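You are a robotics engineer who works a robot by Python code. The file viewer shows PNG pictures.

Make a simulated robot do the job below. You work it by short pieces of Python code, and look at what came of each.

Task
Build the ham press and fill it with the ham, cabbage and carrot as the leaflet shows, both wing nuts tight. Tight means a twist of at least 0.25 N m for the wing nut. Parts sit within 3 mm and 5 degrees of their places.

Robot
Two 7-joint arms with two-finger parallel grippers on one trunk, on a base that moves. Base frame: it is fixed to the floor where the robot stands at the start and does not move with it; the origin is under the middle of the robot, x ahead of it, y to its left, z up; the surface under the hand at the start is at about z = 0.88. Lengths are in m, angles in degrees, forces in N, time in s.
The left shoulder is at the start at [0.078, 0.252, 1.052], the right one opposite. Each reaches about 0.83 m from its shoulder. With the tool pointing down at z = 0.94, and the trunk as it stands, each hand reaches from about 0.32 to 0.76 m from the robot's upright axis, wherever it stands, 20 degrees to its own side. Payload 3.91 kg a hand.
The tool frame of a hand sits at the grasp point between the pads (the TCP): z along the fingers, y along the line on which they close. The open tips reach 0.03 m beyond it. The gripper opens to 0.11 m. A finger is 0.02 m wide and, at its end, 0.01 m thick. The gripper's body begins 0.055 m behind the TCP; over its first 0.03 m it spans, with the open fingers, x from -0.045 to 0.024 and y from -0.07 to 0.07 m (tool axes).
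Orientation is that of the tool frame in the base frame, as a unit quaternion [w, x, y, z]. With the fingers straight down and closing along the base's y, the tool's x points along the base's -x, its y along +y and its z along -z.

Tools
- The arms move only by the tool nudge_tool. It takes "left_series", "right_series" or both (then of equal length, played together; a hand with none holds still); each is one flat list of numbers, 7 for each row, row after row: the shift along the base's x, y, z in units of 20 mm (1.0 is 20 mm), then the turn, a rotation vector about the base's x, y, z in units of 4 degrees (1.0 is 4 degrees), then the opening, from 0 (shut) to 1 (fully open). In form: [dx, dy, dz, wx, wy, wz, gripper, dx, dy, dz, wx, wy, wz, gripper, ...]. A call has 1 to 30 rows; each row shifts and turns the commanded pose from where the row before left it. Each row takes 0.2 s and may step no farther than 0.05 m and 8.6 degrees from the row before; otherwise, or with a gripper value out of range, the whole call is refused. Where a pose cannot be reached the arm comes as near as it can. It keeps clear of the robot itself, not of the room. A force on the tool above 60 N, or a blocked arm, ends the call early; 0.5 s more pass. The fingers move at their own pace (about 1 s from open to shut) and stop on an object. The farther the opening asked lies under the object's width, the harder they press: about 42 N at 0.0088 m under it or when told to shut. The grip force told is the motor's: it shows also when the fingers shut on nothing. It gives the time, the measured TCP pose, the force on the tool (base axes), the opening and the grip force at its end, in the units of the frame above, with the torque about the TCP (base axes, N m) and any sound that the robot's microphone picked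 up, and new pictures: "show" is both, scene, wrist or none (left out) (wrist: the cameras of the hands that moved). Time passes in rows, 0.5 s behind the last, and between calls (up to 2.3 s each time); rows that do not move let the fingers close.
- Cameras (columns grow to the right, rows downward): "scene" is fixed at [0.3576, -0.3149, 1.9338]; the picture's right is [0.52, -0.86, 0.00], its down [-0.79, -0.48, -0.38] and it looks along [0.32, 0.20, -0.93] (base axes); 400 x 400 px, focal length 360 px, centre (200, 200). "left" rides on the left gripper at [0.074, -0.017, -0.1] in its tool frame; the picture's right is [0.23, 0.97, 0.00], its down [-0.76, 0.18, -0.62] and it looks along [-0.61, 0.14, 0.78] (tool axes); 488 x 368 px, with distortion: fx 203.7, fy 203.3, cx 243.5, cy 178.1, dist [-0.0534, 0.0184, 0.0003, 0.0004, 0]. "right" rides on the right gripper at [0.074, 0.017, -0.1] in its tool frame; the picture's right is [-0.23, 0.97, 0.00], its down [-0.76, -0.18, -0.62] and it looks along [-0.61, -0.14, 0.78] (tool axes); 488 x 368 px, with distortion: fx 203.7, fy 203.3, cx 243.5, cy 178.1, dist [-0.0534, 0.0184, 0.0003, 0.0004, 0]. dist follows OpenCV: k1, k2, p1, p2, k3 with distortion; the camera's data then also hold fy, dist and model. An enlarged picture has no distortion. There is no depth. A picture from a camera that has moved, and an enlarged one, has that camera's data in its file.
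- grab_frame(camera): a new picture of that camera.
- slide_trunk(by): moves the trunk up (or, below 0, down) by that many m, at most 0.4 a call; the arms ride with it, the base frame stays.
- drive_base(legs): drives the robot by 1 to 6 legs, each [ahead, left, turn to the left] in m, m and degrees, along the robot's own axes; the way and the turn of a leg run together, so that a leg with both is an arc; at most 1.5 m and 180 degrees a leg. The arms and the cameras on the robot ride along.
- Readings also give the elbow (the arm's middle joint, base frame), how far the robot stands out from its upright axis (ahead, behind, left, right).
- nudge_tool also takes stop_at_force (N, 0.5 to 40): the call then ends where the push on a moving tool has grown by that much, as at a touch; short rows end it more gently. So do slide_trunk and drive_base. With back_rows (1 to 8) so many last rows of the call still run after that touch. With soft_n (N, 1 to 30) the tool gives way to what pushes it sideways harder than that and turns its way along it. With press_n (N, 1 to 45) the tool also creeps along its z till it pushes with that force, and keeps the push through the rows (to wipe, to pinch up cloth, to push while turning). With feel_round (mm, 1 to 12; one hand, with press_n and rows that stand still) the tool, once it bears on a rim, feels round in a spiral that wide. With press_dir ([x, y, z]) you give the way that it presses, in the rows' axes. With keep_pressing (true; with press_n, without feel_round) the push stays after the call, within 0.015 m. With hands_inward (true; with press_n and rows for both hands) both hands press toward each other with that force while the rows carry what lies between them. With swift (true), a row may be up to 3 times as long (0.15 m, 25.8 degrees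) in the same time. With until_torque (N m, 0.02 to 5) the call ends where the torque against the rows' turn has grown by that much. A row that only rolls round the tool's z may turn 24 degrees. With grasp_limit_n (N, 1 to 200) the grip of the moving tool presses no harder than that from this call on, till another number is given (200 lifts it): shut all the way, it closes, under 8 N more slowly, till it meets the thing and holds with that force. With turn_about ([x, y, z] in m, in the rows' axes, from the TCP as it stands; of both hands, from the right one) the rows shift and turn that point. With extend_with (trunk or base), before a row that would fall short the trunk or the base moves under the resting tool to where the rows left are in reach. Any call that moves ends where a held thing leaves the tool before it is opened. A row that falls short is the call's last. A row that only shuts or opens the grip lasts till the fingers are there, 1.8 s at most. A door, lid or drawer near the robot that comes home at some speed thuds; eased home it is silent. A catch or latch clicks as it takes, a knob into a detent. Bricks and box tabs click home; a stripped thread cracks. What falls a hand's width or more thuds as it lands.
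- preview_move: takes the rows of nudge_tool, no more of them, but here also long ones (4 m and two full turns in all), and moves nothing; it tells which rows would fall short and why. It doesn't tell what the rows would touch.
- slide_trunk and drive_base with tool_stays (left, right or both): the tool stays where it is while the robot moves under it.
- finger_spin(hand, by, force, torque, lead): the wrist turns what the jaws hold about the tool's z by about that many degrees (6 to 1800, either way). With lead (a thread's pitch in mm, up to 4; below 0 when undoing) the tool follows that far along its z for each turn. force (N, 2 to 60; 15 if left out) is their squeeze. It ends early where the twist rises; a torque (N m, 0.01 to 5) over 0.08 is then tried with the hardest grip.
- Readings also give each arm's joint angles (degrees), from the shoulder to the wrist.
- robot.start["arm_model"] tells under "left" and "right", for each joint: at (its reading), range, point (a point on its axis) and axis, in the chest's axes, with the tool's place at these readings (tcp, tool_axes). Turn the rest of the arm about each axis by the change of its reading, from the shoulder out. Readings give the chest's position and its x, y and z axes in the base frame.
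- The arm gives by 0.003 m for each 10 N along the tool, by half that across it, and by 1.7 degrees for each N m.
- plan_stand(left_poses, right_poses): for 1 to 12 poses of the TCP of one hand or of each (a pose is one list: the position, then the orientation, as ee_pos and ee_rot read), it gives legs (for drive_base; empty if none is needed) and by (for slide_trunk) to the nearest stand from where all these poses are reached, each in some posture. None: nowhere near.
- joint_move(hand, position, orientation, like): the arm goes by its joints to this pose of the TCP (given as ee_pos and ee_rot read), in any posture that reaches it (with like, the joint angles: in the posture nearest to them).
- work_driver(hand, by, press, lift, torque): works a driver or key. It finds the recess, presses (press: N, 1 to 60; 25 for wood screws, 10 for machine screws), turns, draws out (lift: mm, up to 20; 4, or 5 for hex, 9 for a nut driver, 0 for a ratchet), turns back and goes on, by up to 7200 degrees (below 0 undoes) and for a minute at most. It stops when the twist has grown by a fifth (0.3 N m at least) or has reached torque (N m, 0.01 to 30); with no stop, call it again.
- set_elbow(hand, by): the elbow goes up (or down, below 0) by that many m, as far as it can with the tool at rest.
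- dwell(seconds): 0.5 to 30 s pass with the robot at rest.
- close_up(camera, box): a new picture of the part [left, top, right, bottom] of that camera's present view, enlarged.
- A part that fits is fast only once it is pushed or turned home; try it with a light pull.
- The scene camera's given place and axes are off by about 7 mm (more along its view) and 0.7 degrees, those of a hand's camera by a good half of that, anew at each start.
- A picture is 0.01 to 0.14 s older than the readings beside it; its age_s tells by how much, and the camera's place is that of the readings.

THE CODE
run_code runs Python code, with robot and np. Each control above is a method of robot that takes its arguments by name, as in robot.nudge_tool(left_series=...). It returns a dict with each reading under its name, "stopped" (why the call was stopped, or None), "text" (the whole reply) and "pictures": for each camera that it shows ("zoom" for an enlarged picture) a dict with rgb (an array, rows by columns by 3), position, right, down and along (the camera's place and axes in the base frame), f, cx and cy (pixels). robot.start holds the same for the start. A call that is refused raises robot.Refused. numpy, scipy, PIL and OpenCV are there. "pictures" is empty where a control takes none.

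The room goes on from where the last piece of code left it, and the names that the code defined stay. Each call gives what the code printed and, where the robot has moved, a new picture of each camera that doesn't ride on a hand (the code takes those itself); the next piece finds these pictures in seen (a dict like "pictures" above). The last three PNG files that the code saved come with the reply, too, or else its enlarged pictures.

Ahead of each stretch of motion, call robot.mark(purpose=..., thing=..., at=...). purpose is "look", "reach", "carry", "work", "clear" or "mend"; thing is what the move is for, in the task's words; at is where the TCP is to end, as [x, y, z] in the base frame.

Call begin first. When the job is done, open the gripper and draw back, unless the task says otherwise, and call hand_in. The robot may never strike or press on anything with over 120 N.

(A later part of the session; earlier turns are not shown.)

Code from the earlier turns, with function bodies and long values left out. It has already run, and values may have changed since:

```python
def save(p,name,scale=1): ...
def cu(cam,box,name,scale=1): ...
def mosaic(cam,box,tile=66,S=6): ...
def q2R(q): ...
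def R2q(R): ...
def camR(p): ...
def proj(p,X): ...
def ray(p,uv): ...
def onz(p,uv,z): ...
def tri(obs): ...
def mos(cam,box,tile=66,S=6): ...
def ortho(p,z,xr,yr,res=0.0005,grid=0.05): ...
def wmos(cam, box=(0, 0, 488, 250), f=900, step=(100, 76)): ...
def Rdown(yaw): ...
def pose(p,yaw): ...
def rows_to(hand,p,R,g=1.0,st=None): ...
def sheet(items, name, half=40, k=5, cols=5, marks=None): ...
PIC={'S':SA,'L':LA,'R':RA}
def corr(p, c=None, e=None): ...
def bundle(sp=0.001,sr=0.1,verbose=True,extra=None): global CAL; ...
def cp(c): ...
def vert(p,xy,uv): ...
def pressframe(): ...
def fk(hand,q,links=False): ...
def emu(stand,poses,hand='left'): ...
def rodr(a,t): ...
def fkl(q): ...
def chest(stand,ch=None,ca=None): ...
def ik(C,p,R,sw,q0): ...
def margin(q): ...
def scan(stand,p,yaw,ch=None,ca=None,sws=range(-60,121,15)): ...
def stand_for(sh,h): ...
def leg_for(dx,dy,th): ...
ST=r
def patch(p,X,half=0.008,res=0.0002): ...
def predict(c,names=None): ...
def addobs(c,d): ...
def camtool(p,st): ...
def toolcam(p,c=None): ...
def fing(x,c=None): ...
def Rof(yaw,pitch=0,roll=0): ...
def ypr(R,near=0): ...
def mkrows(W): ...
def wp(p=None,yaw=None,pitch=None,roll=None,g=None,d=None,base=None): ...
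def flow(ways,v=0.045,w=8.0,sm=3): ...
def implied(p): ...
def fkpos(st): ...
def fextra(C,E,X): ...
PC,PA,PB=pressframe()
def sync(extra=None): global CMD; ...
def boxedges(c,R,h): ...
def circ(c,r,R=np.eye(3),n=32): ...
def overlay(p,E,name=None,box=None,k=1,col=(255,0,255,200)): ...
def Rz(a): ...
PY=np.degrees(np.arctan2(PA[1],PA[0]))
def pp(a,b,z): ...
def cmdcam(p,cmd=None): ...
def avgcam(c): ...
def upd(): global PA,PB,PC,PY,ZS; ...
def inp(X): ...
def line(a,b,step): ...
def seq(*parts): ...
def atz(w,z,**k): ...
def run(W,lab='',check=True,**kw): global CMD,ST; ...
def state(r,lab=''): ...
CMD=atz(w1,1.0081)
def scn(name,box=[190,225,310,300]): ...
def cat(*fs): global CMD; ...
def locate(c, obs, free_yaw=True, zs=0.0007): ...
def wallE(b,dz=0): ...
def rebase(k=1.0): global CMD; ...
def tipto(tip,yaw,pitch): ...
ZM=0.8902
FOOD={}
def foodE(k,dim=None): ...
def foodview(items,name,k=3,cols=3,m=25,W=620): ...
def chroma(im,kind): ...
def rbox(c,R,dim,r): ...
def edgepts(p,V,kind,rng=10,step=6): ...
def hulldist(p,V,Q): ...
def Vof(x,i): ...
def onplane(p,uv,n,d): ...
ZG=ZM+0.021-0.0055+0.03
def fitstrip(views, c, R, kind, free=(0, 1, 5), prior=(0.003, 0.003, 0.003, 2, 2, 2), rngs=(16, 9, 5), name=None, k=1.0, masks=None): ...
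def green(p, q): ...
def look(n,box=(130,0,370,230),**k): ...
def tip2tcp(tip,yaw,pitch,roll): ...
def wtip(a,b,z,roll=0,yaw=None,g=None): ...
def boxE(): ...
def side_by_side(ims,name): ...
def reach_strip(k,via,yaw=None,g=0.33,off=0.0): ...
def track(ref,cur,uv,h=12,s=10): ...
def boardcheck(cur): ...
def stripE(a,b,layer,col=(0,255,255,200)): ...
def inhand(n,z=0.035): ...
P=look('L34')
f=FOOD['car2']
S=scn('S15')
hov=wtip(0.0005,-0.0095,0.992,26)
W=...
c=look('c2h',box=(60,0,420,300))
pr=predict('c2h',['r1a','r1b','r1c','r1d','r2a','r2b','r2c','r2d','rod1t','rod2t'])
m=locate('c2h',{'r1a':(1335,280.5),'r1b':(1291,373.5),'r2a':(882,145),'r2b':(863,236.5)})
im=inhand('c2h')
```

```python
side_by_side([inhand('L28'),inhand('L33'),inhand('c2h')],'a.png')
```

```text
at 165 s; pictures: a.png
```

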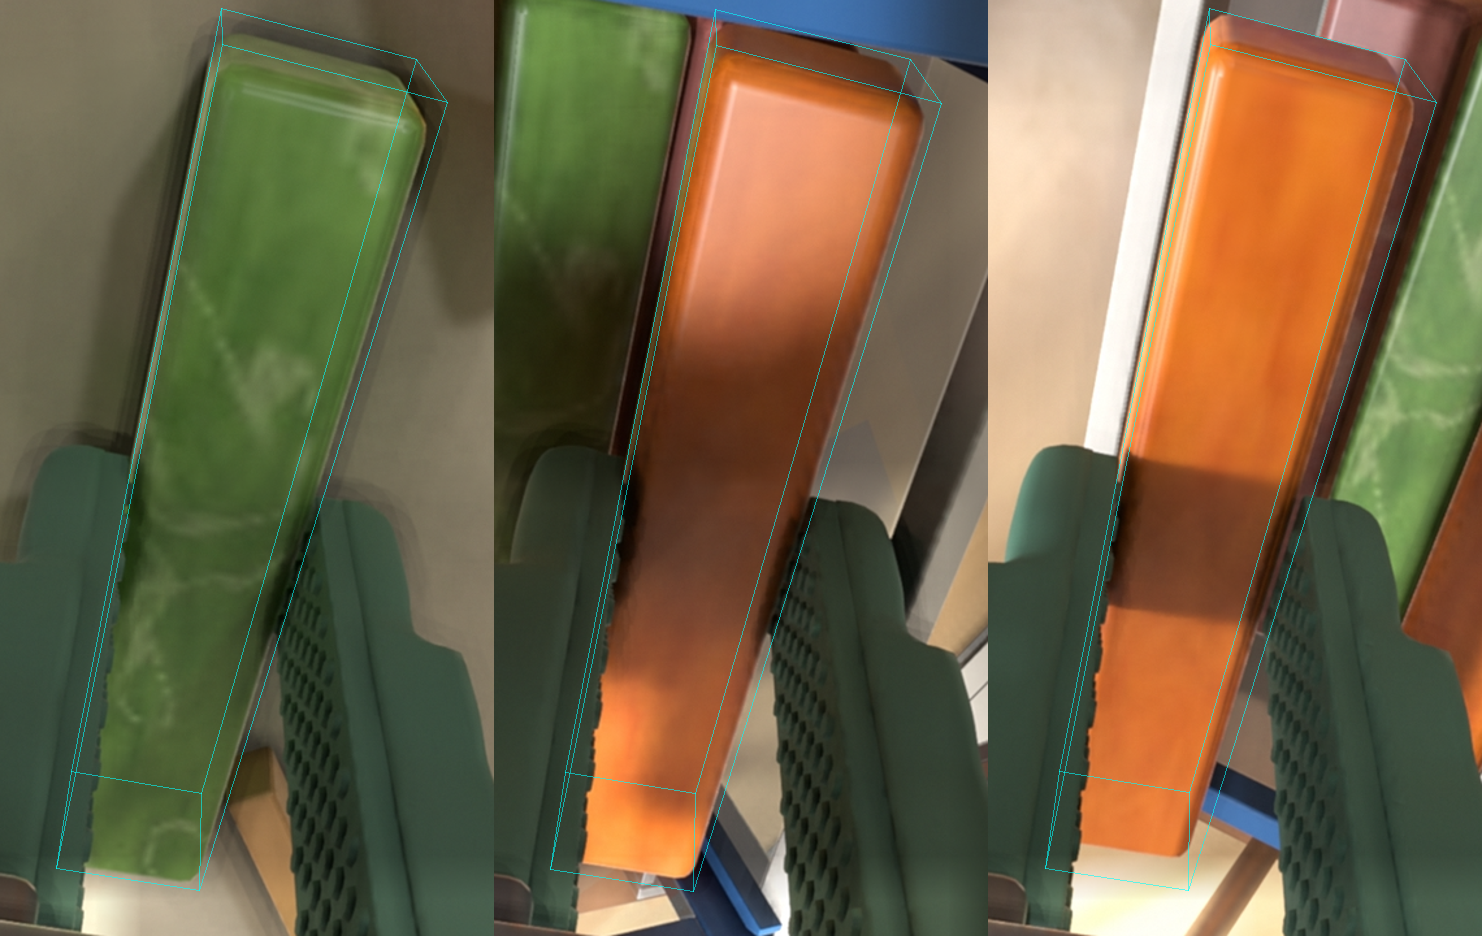

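```python
side_by_side([inhand('L33',0.035),inhand('c2h',0.037),inhand('c2h',0.039)],'a.png')
print(ST['text'][:900])
```

```text
clock: 164.9
left_ee_pos: [0.6134, -0.326, 1.0207]
left_ee_rot: [-0.109, 0.481, 0.847, -0.196]
left_wrist_force: [0.7, 0.2, -0.9]
left_moment: [0.0, 0.01, -0.05]
left_gripper_width: 0.0212
left_grasp_force: 11.4
left_joint angles: [109.0, 39.2, -86.1, 82.8, 111.4, -81.0, 24.4]
left_elbow: [0.6282, 0.0205, 1.1811]
right_ee_pos: [0.264, -0.4908, 1.2107]
right_ee_rot: [0.0, 0.354, 0.935, -0.001]
right_wrist_force: [0.3, -0.2, -0.7]
right_moment: [0.01, -0.03, -0.01]
right_gripper_width: 0.1098
right_grasp_force: 0.1
right_joint angles: [146.4, 43.6, -94.3, 112.2, -58.7, 98.8, -109.9]
right_elbow: [-0.0128, -0.611, 1.3376]
left joints allow a turn about the tool's z of: [200.0, -170.0]
trunk travel left (down, up): [-0.446, 0.069]
robot x, y, heading: [0.0937, -0.0952, -41.2]
stands out: [0.625, 0.28, 0.509, 0.525]
chest position: [0.1164, -0.1137, 1.1948]
chest axes: [[0.6996, -0.6168, -0.3
at 165 s; pictures: a.png
```

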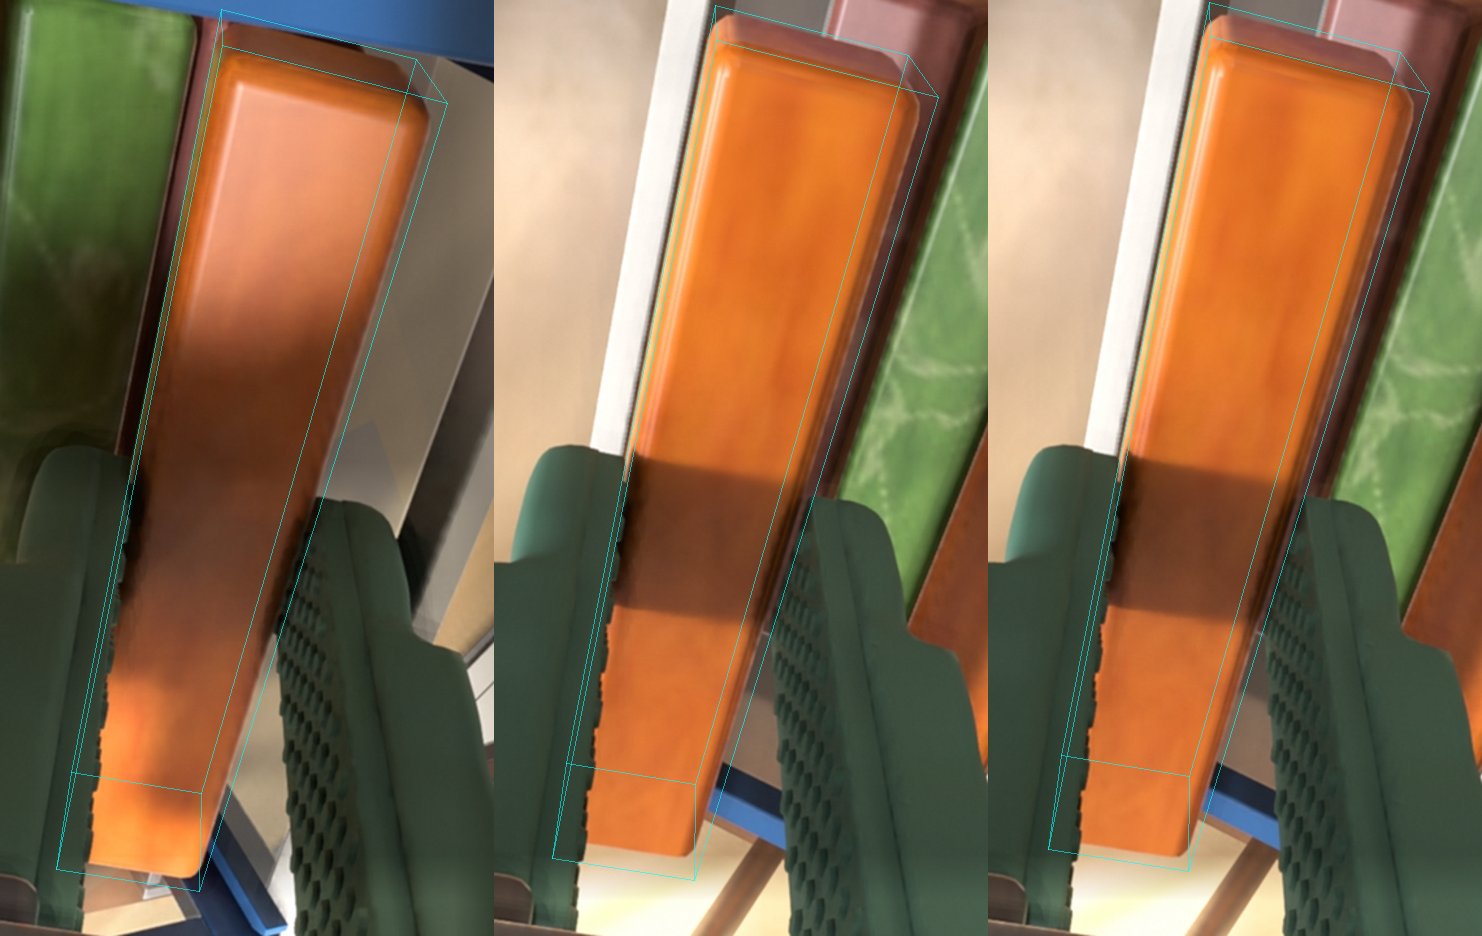

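```python
CMD[:3]=0.7*m[:3]+0.3*CMD[:3]
db,dz=0.004*np.sin(np.radians(26)),0.004*np.cos(np.radians(26))
W=flow([wtip(0.0005,-0.0138+db,0.962+dz,26)],v=0.012,sm=2)
r=run(W,stop_at_force=3)
if r['stopped'] is None:
    r=run(flow([wtip(0.0005,-0.0150+db,0.9485+dz,26)],v=0.004,sm=1),stop_at_force=3)
print(r['stopped'])
c=look('c2d',box=(60,0,420,300)); save(c,'b.png',0.6); inhand('c2d',0.039).save('a.png')
```

```text
t 166.4 | pos [ 0.6133 -0.324   0.9942] inpress [ -0.3   1.8 993.3] err [0.2 1.1 0.7] ypr [-59.   -0.3  25.9] F(a,b,z) [-0.1  0.2 -0.2] M [-0.   -0.02 -0.01] w 0.0212 gf 11.1 q [106, 40, -86, 84, 110, -79, 24] elbz 1.167
 t 167.7 | pos [ 0.6112 -0.325   0.9787] inpress [ -0.5  -0.4 978.7] err [-0.7  0.7 -0.4] ypr [-59.   -0.3  25.9] F(a,b,z) [ 1.3 -0.4 -0.5] M [0.02 0.03 0.03] w 0.0212 gf 11.4 q [105, 39, -87, 84, 109, -77, 24] elbz 1.1585
None
at 168 s; pictures: scene, b.png, a.png
```

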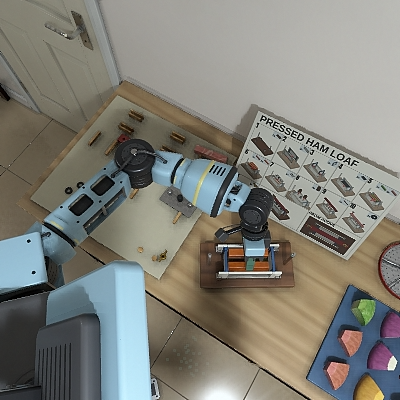

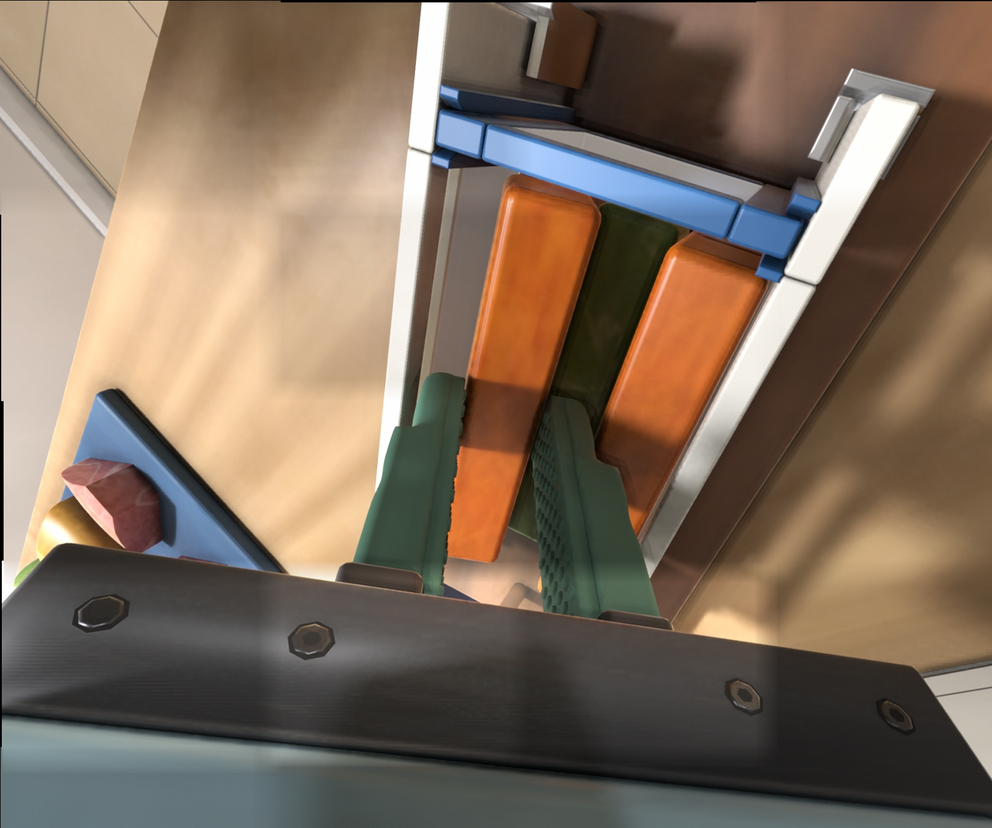

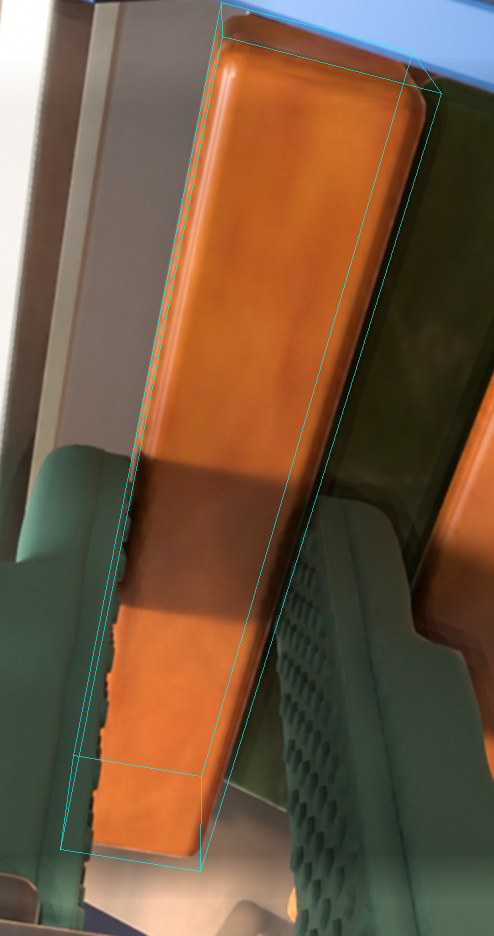

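```python
robot.mark(purpose='clear',thing='carrot',at=wp(d=0.008*PB+[0,0,0.038])[:3].tolist())
r=run([wp(g=0.226)])
r=run(flow([wp(d=0.0025*PB+[0,0,0.014]),wp(d=0.008*PB+[0,0,0.038])],v=0.012,sm=2))
c=look('c2r',box=(60,0,420,300))
overlay(c,stripE(0,-0.0235,2)+stripE(0,0.0235,2),'b.png',k=0.7)
```

```text
t 168.2 | pos [ 0.6114 -0.3251  0.9789] inpress [ -0.4  -0.1 978.3] err [-0.5  0.8 -0.8] ypr [-59.1  -0.2  25.9] F(a,b,z) [-0.1 -0.1 -0.2] M [-0.02 -0.01 -0.03] w 0.0246 gf 0.1 q [105, 39, -87, 84, 109, -77, 23] elbz 1.1585
 t 169.6 | pos [ 0.6176 -0.3213  1.0179] inpress [  -1.1    6.8 1018.1] err [-1.8  0.8  1. ] ypr [-59.   -0.3  25.9] F(a,b,z) [-0.6  0.1 -0.9] M [0.   0.   0.02] w 0.0246 gf 0.0 q [109, 40, -86, 83, 112, -81, 24] elbz 1.1779
at 170 s; pictures: scene, b.png
```

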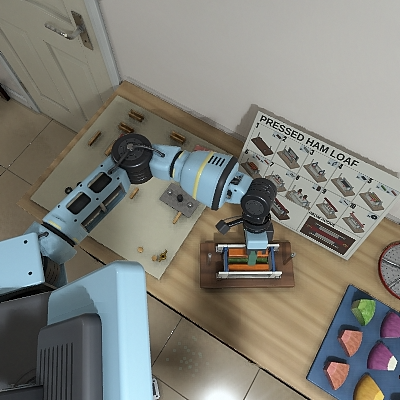

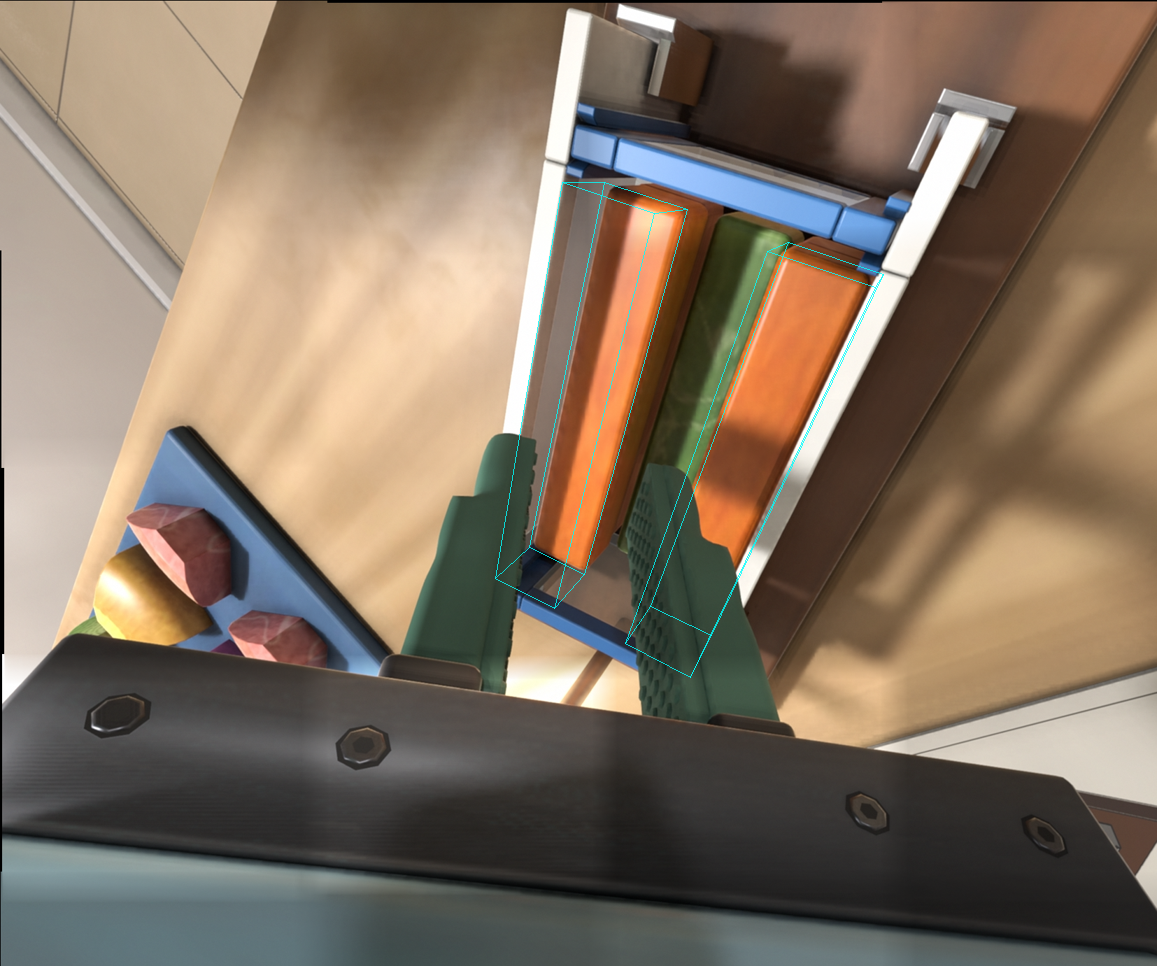

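```python
pr=predict('c2r',['r1a','r1b','r2a','r2b'])
sheet([(c,uv,n) for n,uv in pr.items()],'a.png',half=30,k=4)
overlay(c,stripE(0,-0.0235,1)+stripE(0,0.0235,1),'b.png',box=(700,150,1350,950),k=1.5)
```

```text
at 170 s; pictures: a.png, b.png
```

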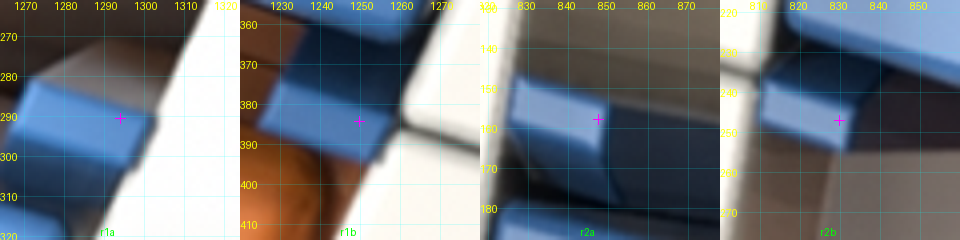

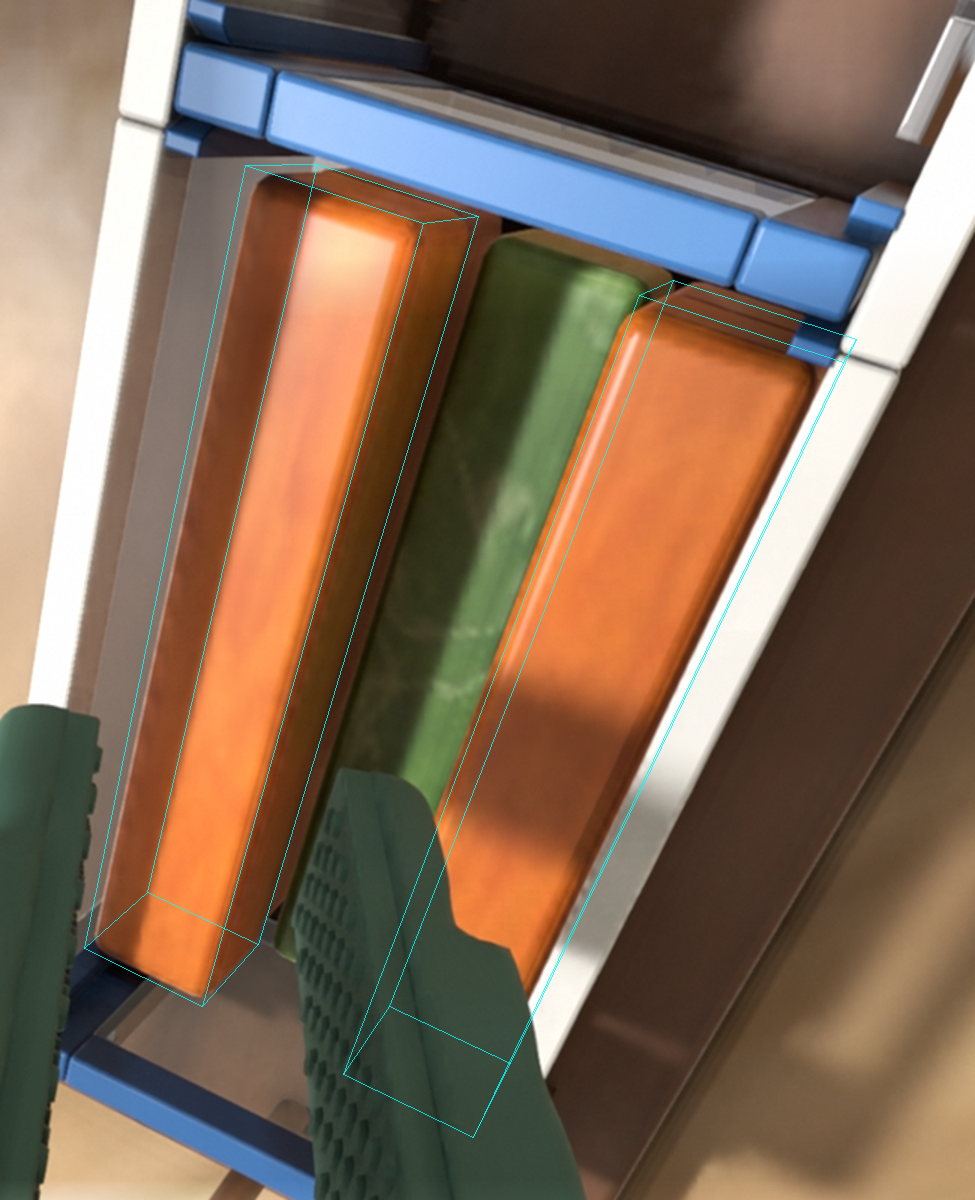

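```python
m=locate('c2r',{'r1a':(1284.5,291.5),'r1b':(1241.5,384.5),'r2a':(837.5,156),'r2b':(821.5,245.5)})
q=corr(cmdcam(PIC['c2r'],m))
overlay(q,stripE(0,-0.0228,1)+stripE(0,0.0235,1),'b.png',box=(700,150,1350,950),k=1.5)
```

```text
located [  -0.5    8.5 1016.7] [ 0.2  -0.13 25.89] res [ 0.3 -0.8 -0.7  0.2  1.   0.2 -0.5  0.4]
at 170 s; pictures: b.png
```

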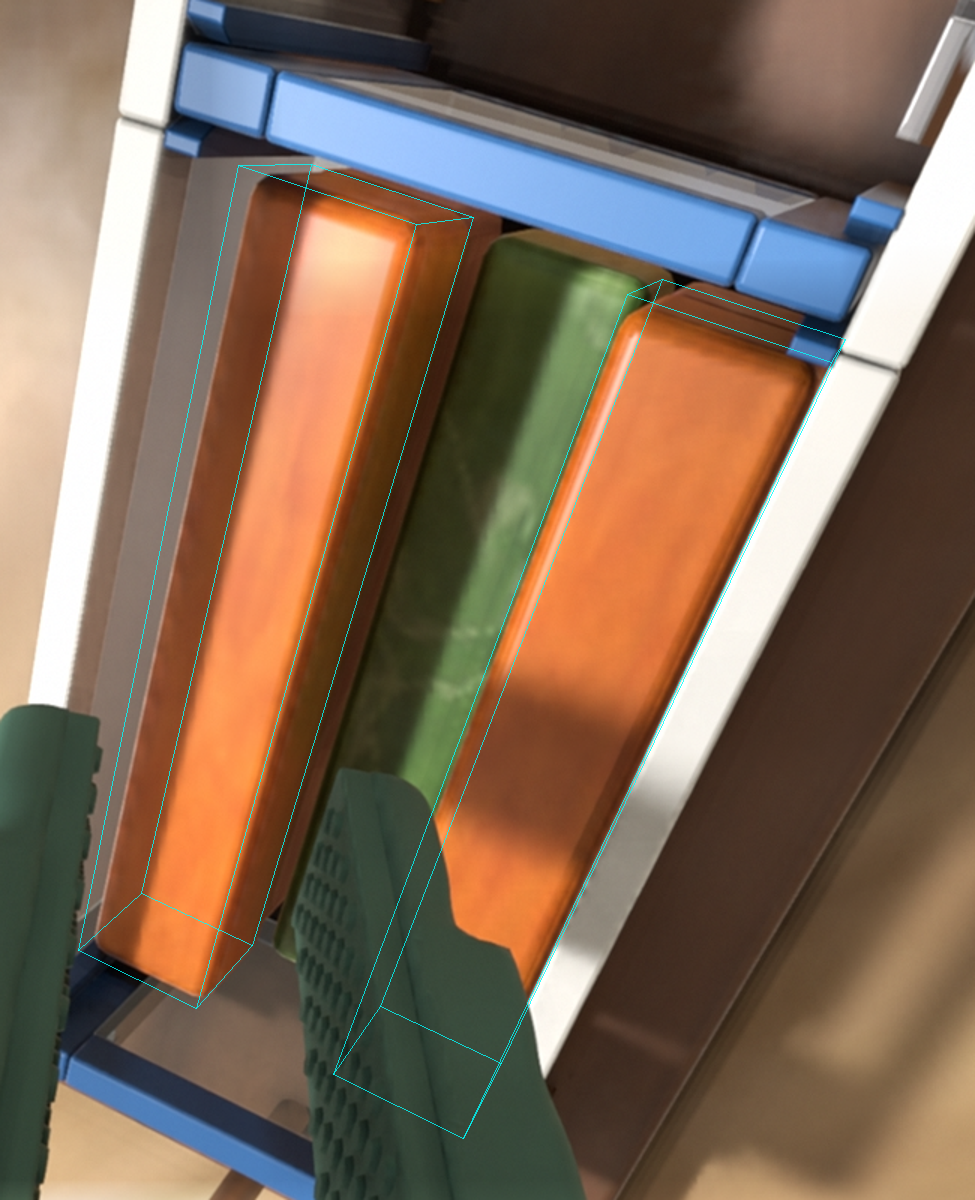

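```python
CMD[:3]=0.7*m[:3]+0.3*CMD[:3]
f=FOOD['ham3']
robot.mark(purpose='reach',thing='ham',at=[f[0],f[1],ZG])
p=reach_strip('ham3',[wp(pp(-0.01,0.05,1.04),-62,0,15,g=0.26),wp([0.69,-0.16,1.04],-70,0,4,g=0.33),wp([0.80,-0.055,1.02],-80,0,0,g=0.33)])
c=look('h3a',box=(60,0,420,300))
overlay(c,boxedges([f[0],f[1],ZM+0.011],Rz(f[2]),[0.056,0.011,0.011]),'b.png',k=0.7)
```

```text
t 173.0 | pos [ 0.8717 -0.055   0.938 ] inpress [-98.2 362.2 938.2] err [-0.3  0.5  1.5] ypr [-83.8   0.1  -0.1] F(a,b,z) [-0.3  0.7 -0.3] M [-0.01 -0.03 -0.02] w 0.0364 gf 0.0 q [108, 58, -95, 58, 93, -82, -42] elbz 1.169
  rebase [0.  0.  1.5] [ 0.02  0.16 -0.14]
at 173 s; pictures: scene, b.png
```

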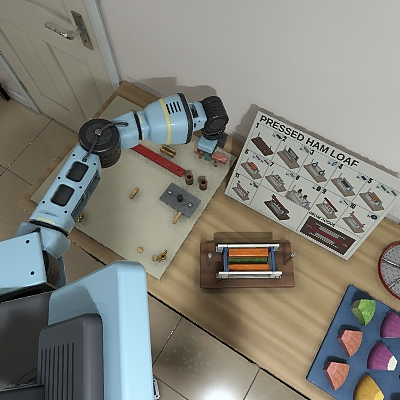

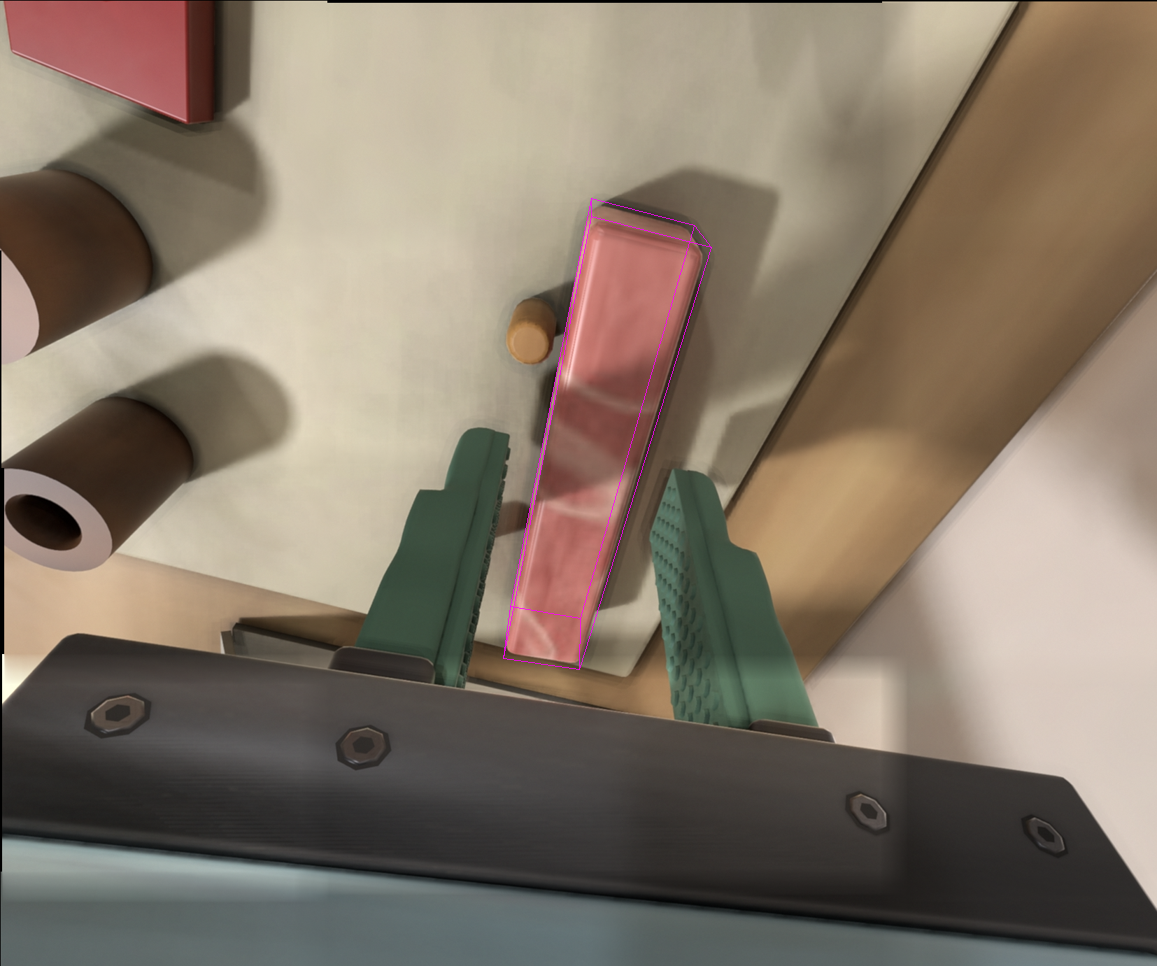

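```python
look('h3w',box=(0,0,200,300))
scn('S16',box=[120,130,230,270]); save(cp('S16'),'s.png',1.5)
run([wp([f[0],f[1],ZG-0.0005],g=0.3)]); r=run([wp(g=0)],grasp_limit_n=10)
look('h3g',box=(160,40,340,280))
robot.mark(purpose='carry',thing='ham',at=pp(0,0.0008,0.980).tolist())
W=cat(lambda:flow([wp(d=[0,0,0.035]),wp([0.84,-0.06,1.01]),wp([0.70,-0.17,1.05],-68),wp(pp(0,0.02,1.055),PY),wp(pp(0,0.0008,1.035),PY),wp(pp(0,0.0008,1.005),PY)],v=0.04))
r=run(W); rebase(0.7)
c=look('h3h',box=(60,0,420,300))
pr=predict('h3h',['r1a','r1b','r2a','r2b'])
sheet([(c,uv,n) for n,uv in pr.items()],'a.png',half=30,k=4)
side_by_side([inhand('h3g'),inhand('h3h')],'b.png')
```

```text
t 173.6 | pos [ 0.8707 -0.0545  0.9351] inpress [-98.3 361.7 935.2] err [-0.8  0.4 -0. ] ypr [-83.8   0.1  -0.1] F(a,b,z) [ 0.5 -0.9 -0.4] M [-0.02 -0.03 -0.01] w 0.0334 gf 0.1 q [107, 57, -95, 58, 93, -82, -42] elbz 1.1689
 t 175.0 | pos [ 0.8717 -0.0551  0.9347] inpress [-98.2 361.9 935. ] err [-0.6  0.3 -0.2] ypr [-83.8   0.   -0. ] F(a,b,z) [-0.   0.2 -0.2] M [-0.03 -0.02  0.01] w 0.0216 gf 11.0 q [107, 58, -95, 58, 92, -82, -42] elbz 1.1673
 t 178.5 | pos [ 0.6119 -0.3262  1.0063] inpress [  -0.    -0.5 1006.2] err [-1.1 -0.6  1.2] ypr [-59.1   0.2  -0. ] F(a,b,z) [ 1.1 -1.  -0.1] M [-0.02 -0.01  0.02] w 0.0212 gf 11.2 q [115, 33, -94, 89, 93, -88, 38] elbz 1.204
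  rebase [-0.4 -0.7  1.2] [ 0.16  0.07 -0.1 ]
at 178 s; pictures: scene, s.png, a.png, b.png
```

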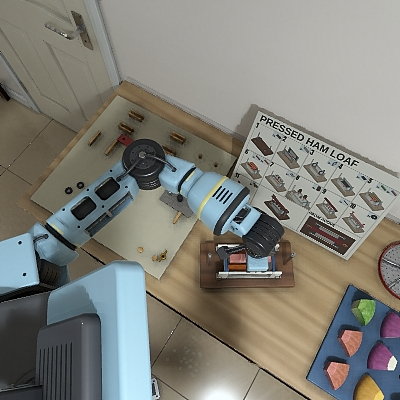

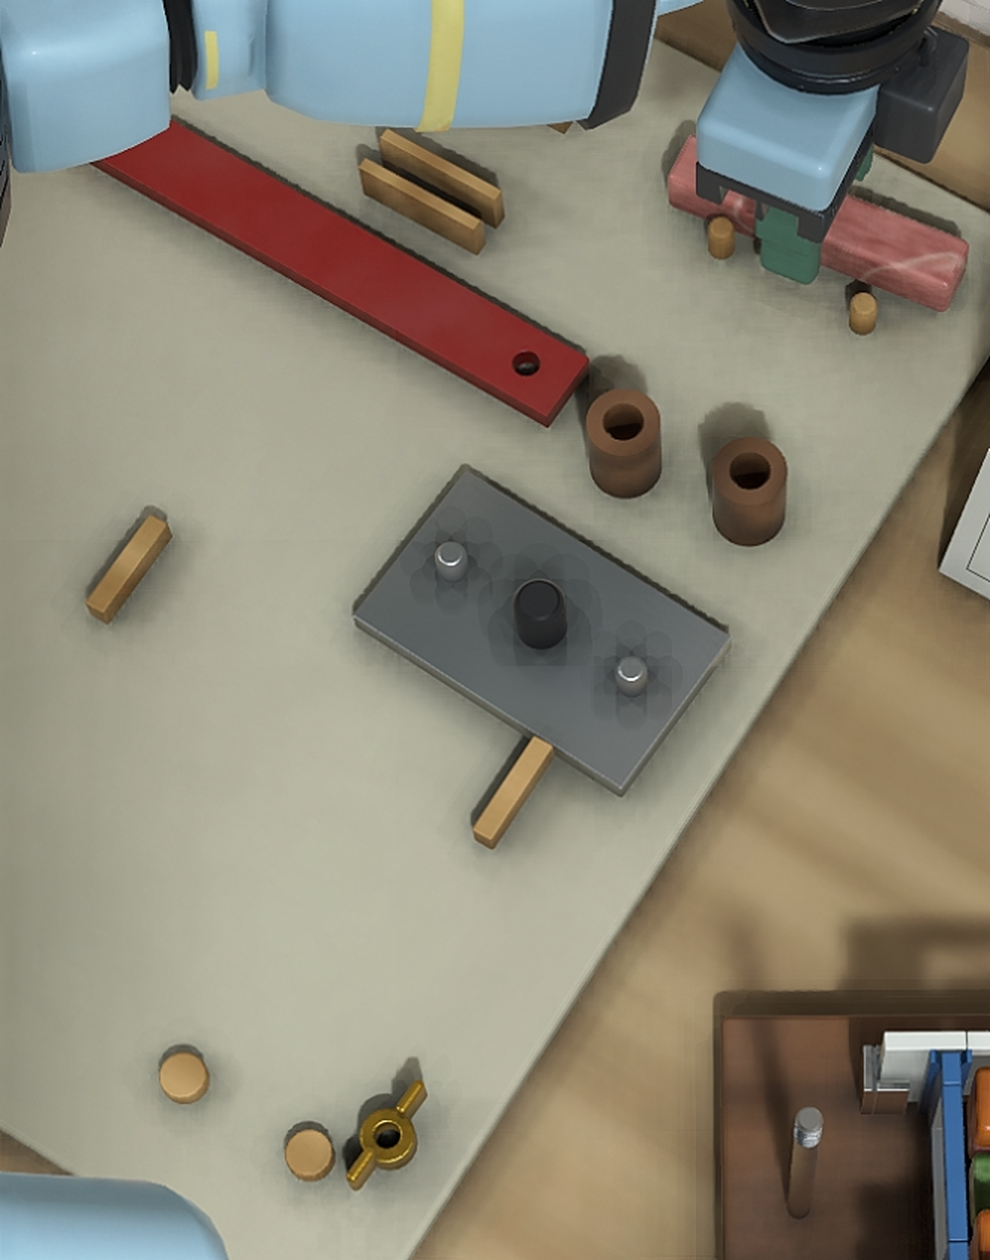

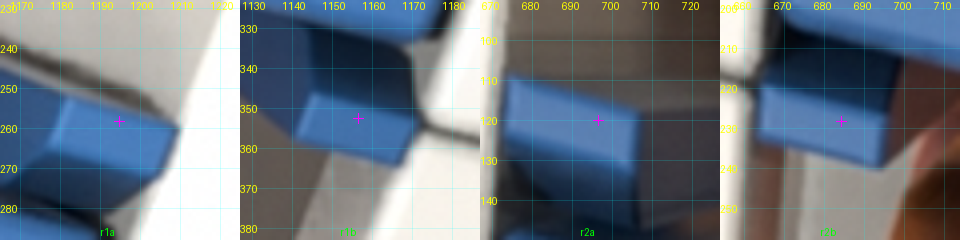

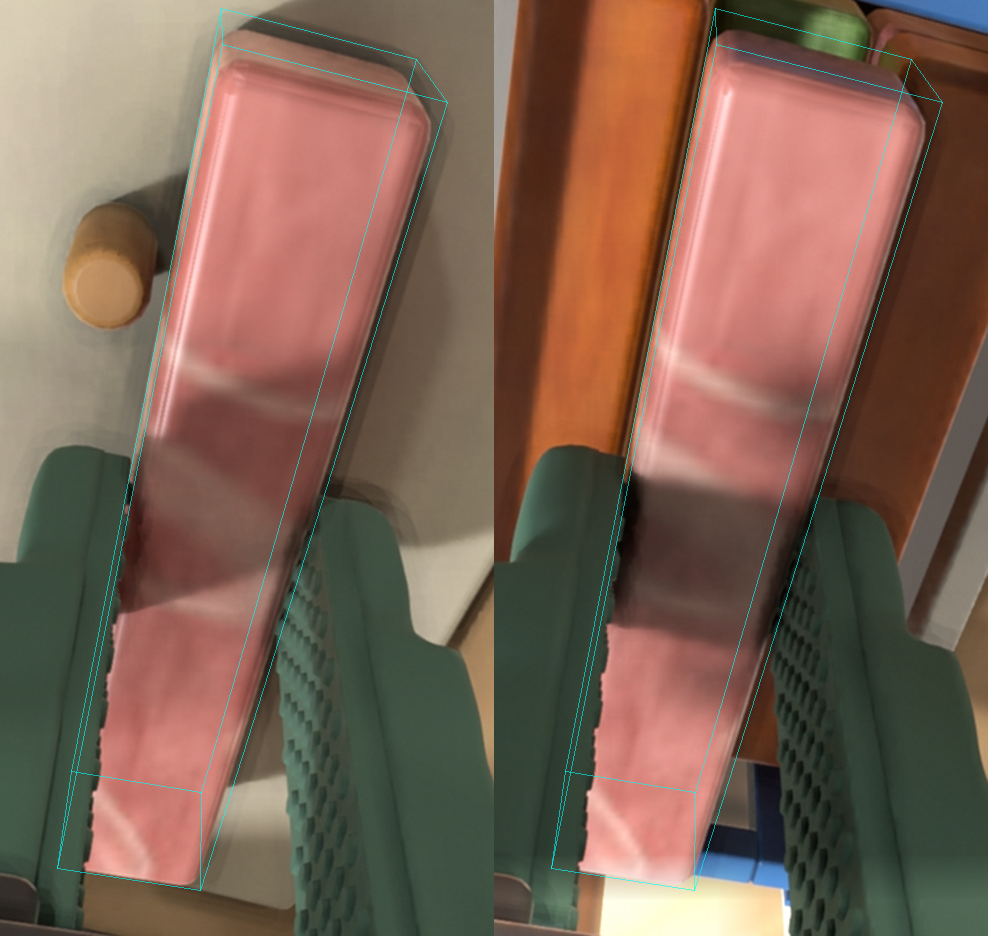

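```python
m=locate('h3h',{'r1a':(1194,262),'r1b':(1156,355.5),'r2a':(689.5,120.5),'r2b':(680,229.5)})
CMD[:3]=0.7*m[:3]+0.3*CMD[:3]
W=flow([wp(pp(0.0003,0.0006,0.999),PY-0.1)],v=0.006,sm=1)
W+=[wp(pp(0.0003,0.0006,z),PY-0.1) for z in np.arange(0.995,0.9805,-0.0035)]+[wp(pp(0.0003,0.0006,0.9797),PY-0.1)]
r=run(W,stop_at_force=3); print(r['stopped'])
c=look('h3d',box=(60,0,420,300)); save(c,'b.png',0.7)
```

```text
located [  -0.1    0.8 1004.6] [ 0.16  0.01 -0.04] res [-0.  -1.  -0.6  0.3  1.5  0.1 -1.1  0.3]
 t 180.7 | pos [ 0.6115 -0.3249  0.9803] inpress [ -0.8  -0.4 981.1] err [-1.4  0.4  0. ] ypr [-59.1   0.   -0. ] F(a,b,z) [ 0.2 -0.4 -0.8] M [-0.03 -0.01  0.01] w 0.0212 gf 11.2 q [112, 33, -94, 89, 91, -86, 38] elbz 1.1923
   STOP stopped in row 8 (left hand): the force on the tool changed by as much as was asked; the commanded pose now lies on the row's line, as far along as the tool got
stopped in row 8 (left hand): the force on the tool changed by as much as was asked; the commanded pose now lies on the row's line, as far along as the tool got
at 181 s; pictures: scene, b.png
```

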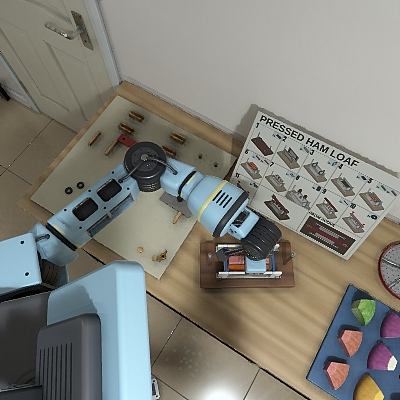

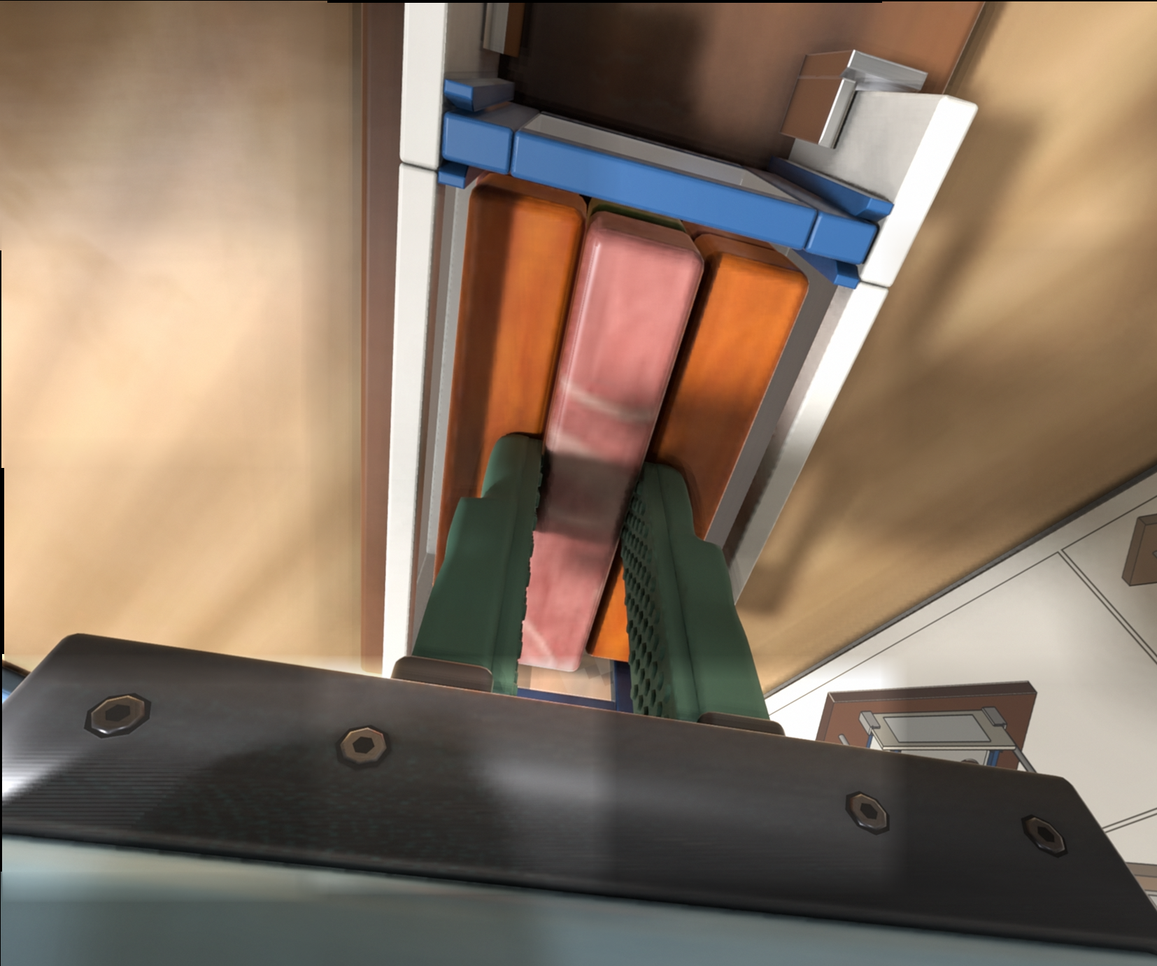

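```python
robot.mark(purpose='clear',thing='ham',at=pp(0,0,1.02).tolist())
r=run([wp(g=0.235,d=[0,0,0.0004])])
r=run(flow([wp(d=[0,0,0.04])],v=0.02,sm=2))
c=look('h3r',box=(60,0,420,300)); 
overlay(c,stripE(0,-0.0225,1)+stripE(0,0.0235,1)+stripE(0,0.0006,1),'b.png',box=(600,150,1300,950),k=1.3)
s=cp('S16'); pr=predict('S16',['knob','pinL','pinR','spA','spB','barR','nutR']); print(pr)
sheet([(s,(311,310),'c1'),(s,(486,421),'c2'),(s,(414,524),'c3'),(s,(236,407),'c4'),(s,pr['knob'],'knob'),(s,pr['pinL'],'pinL'),(s,pr['pinR'],'pinR'),(s,pr['spA'],'spA'),(s,pr['spB'],'spB'),(s,pr['barR'],'barR')],'a.png',half=30,k=5)
```

```text
t 181.3 | pos [ 0.6115 -0.3249  0.9803] inpress [ -0.8   0.  981.1] err [-1.1  0.6 -0.4] ypr [-59.1   0.   -0. ] F(a,b,z) [ 0.4 -0.6  0. ] M [ 0.06  0.   -0.01] w 0.0254 gf 0.1 q [112, 33, -94, 89, 91, -86, 38] elbz 1.1923
 t 182.5 | pos [ 0.6109 -0.3253  1.022 ] inpress [  -1.    -0.8 1021.8] err [-1.8  0.4  0.4] ypr [-59.1   0.   -0. ] F(a,b,z) [-0.3 -0.3  0.1] M [ 0.    0.   -0.03] w 0.0254 gf 0.1 q [115, 33, -92, 89, 93, -90, 38] elbz 1.2067
{'knob': array([359.0625, 399.7982]), 'pinL': array([300.1056, 368.5165]), 'pinR': array([420.4107, 445.7076]), 'spA': array([415.4505, 281.1588]), 'spB': array([499.7848, 313.7226]), 'barR': array([350.8869, 242.0729]), 'nutR': array([257.8682, 756.428 ])}
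at 182 s; pictures: scene, b.png, a.png
```

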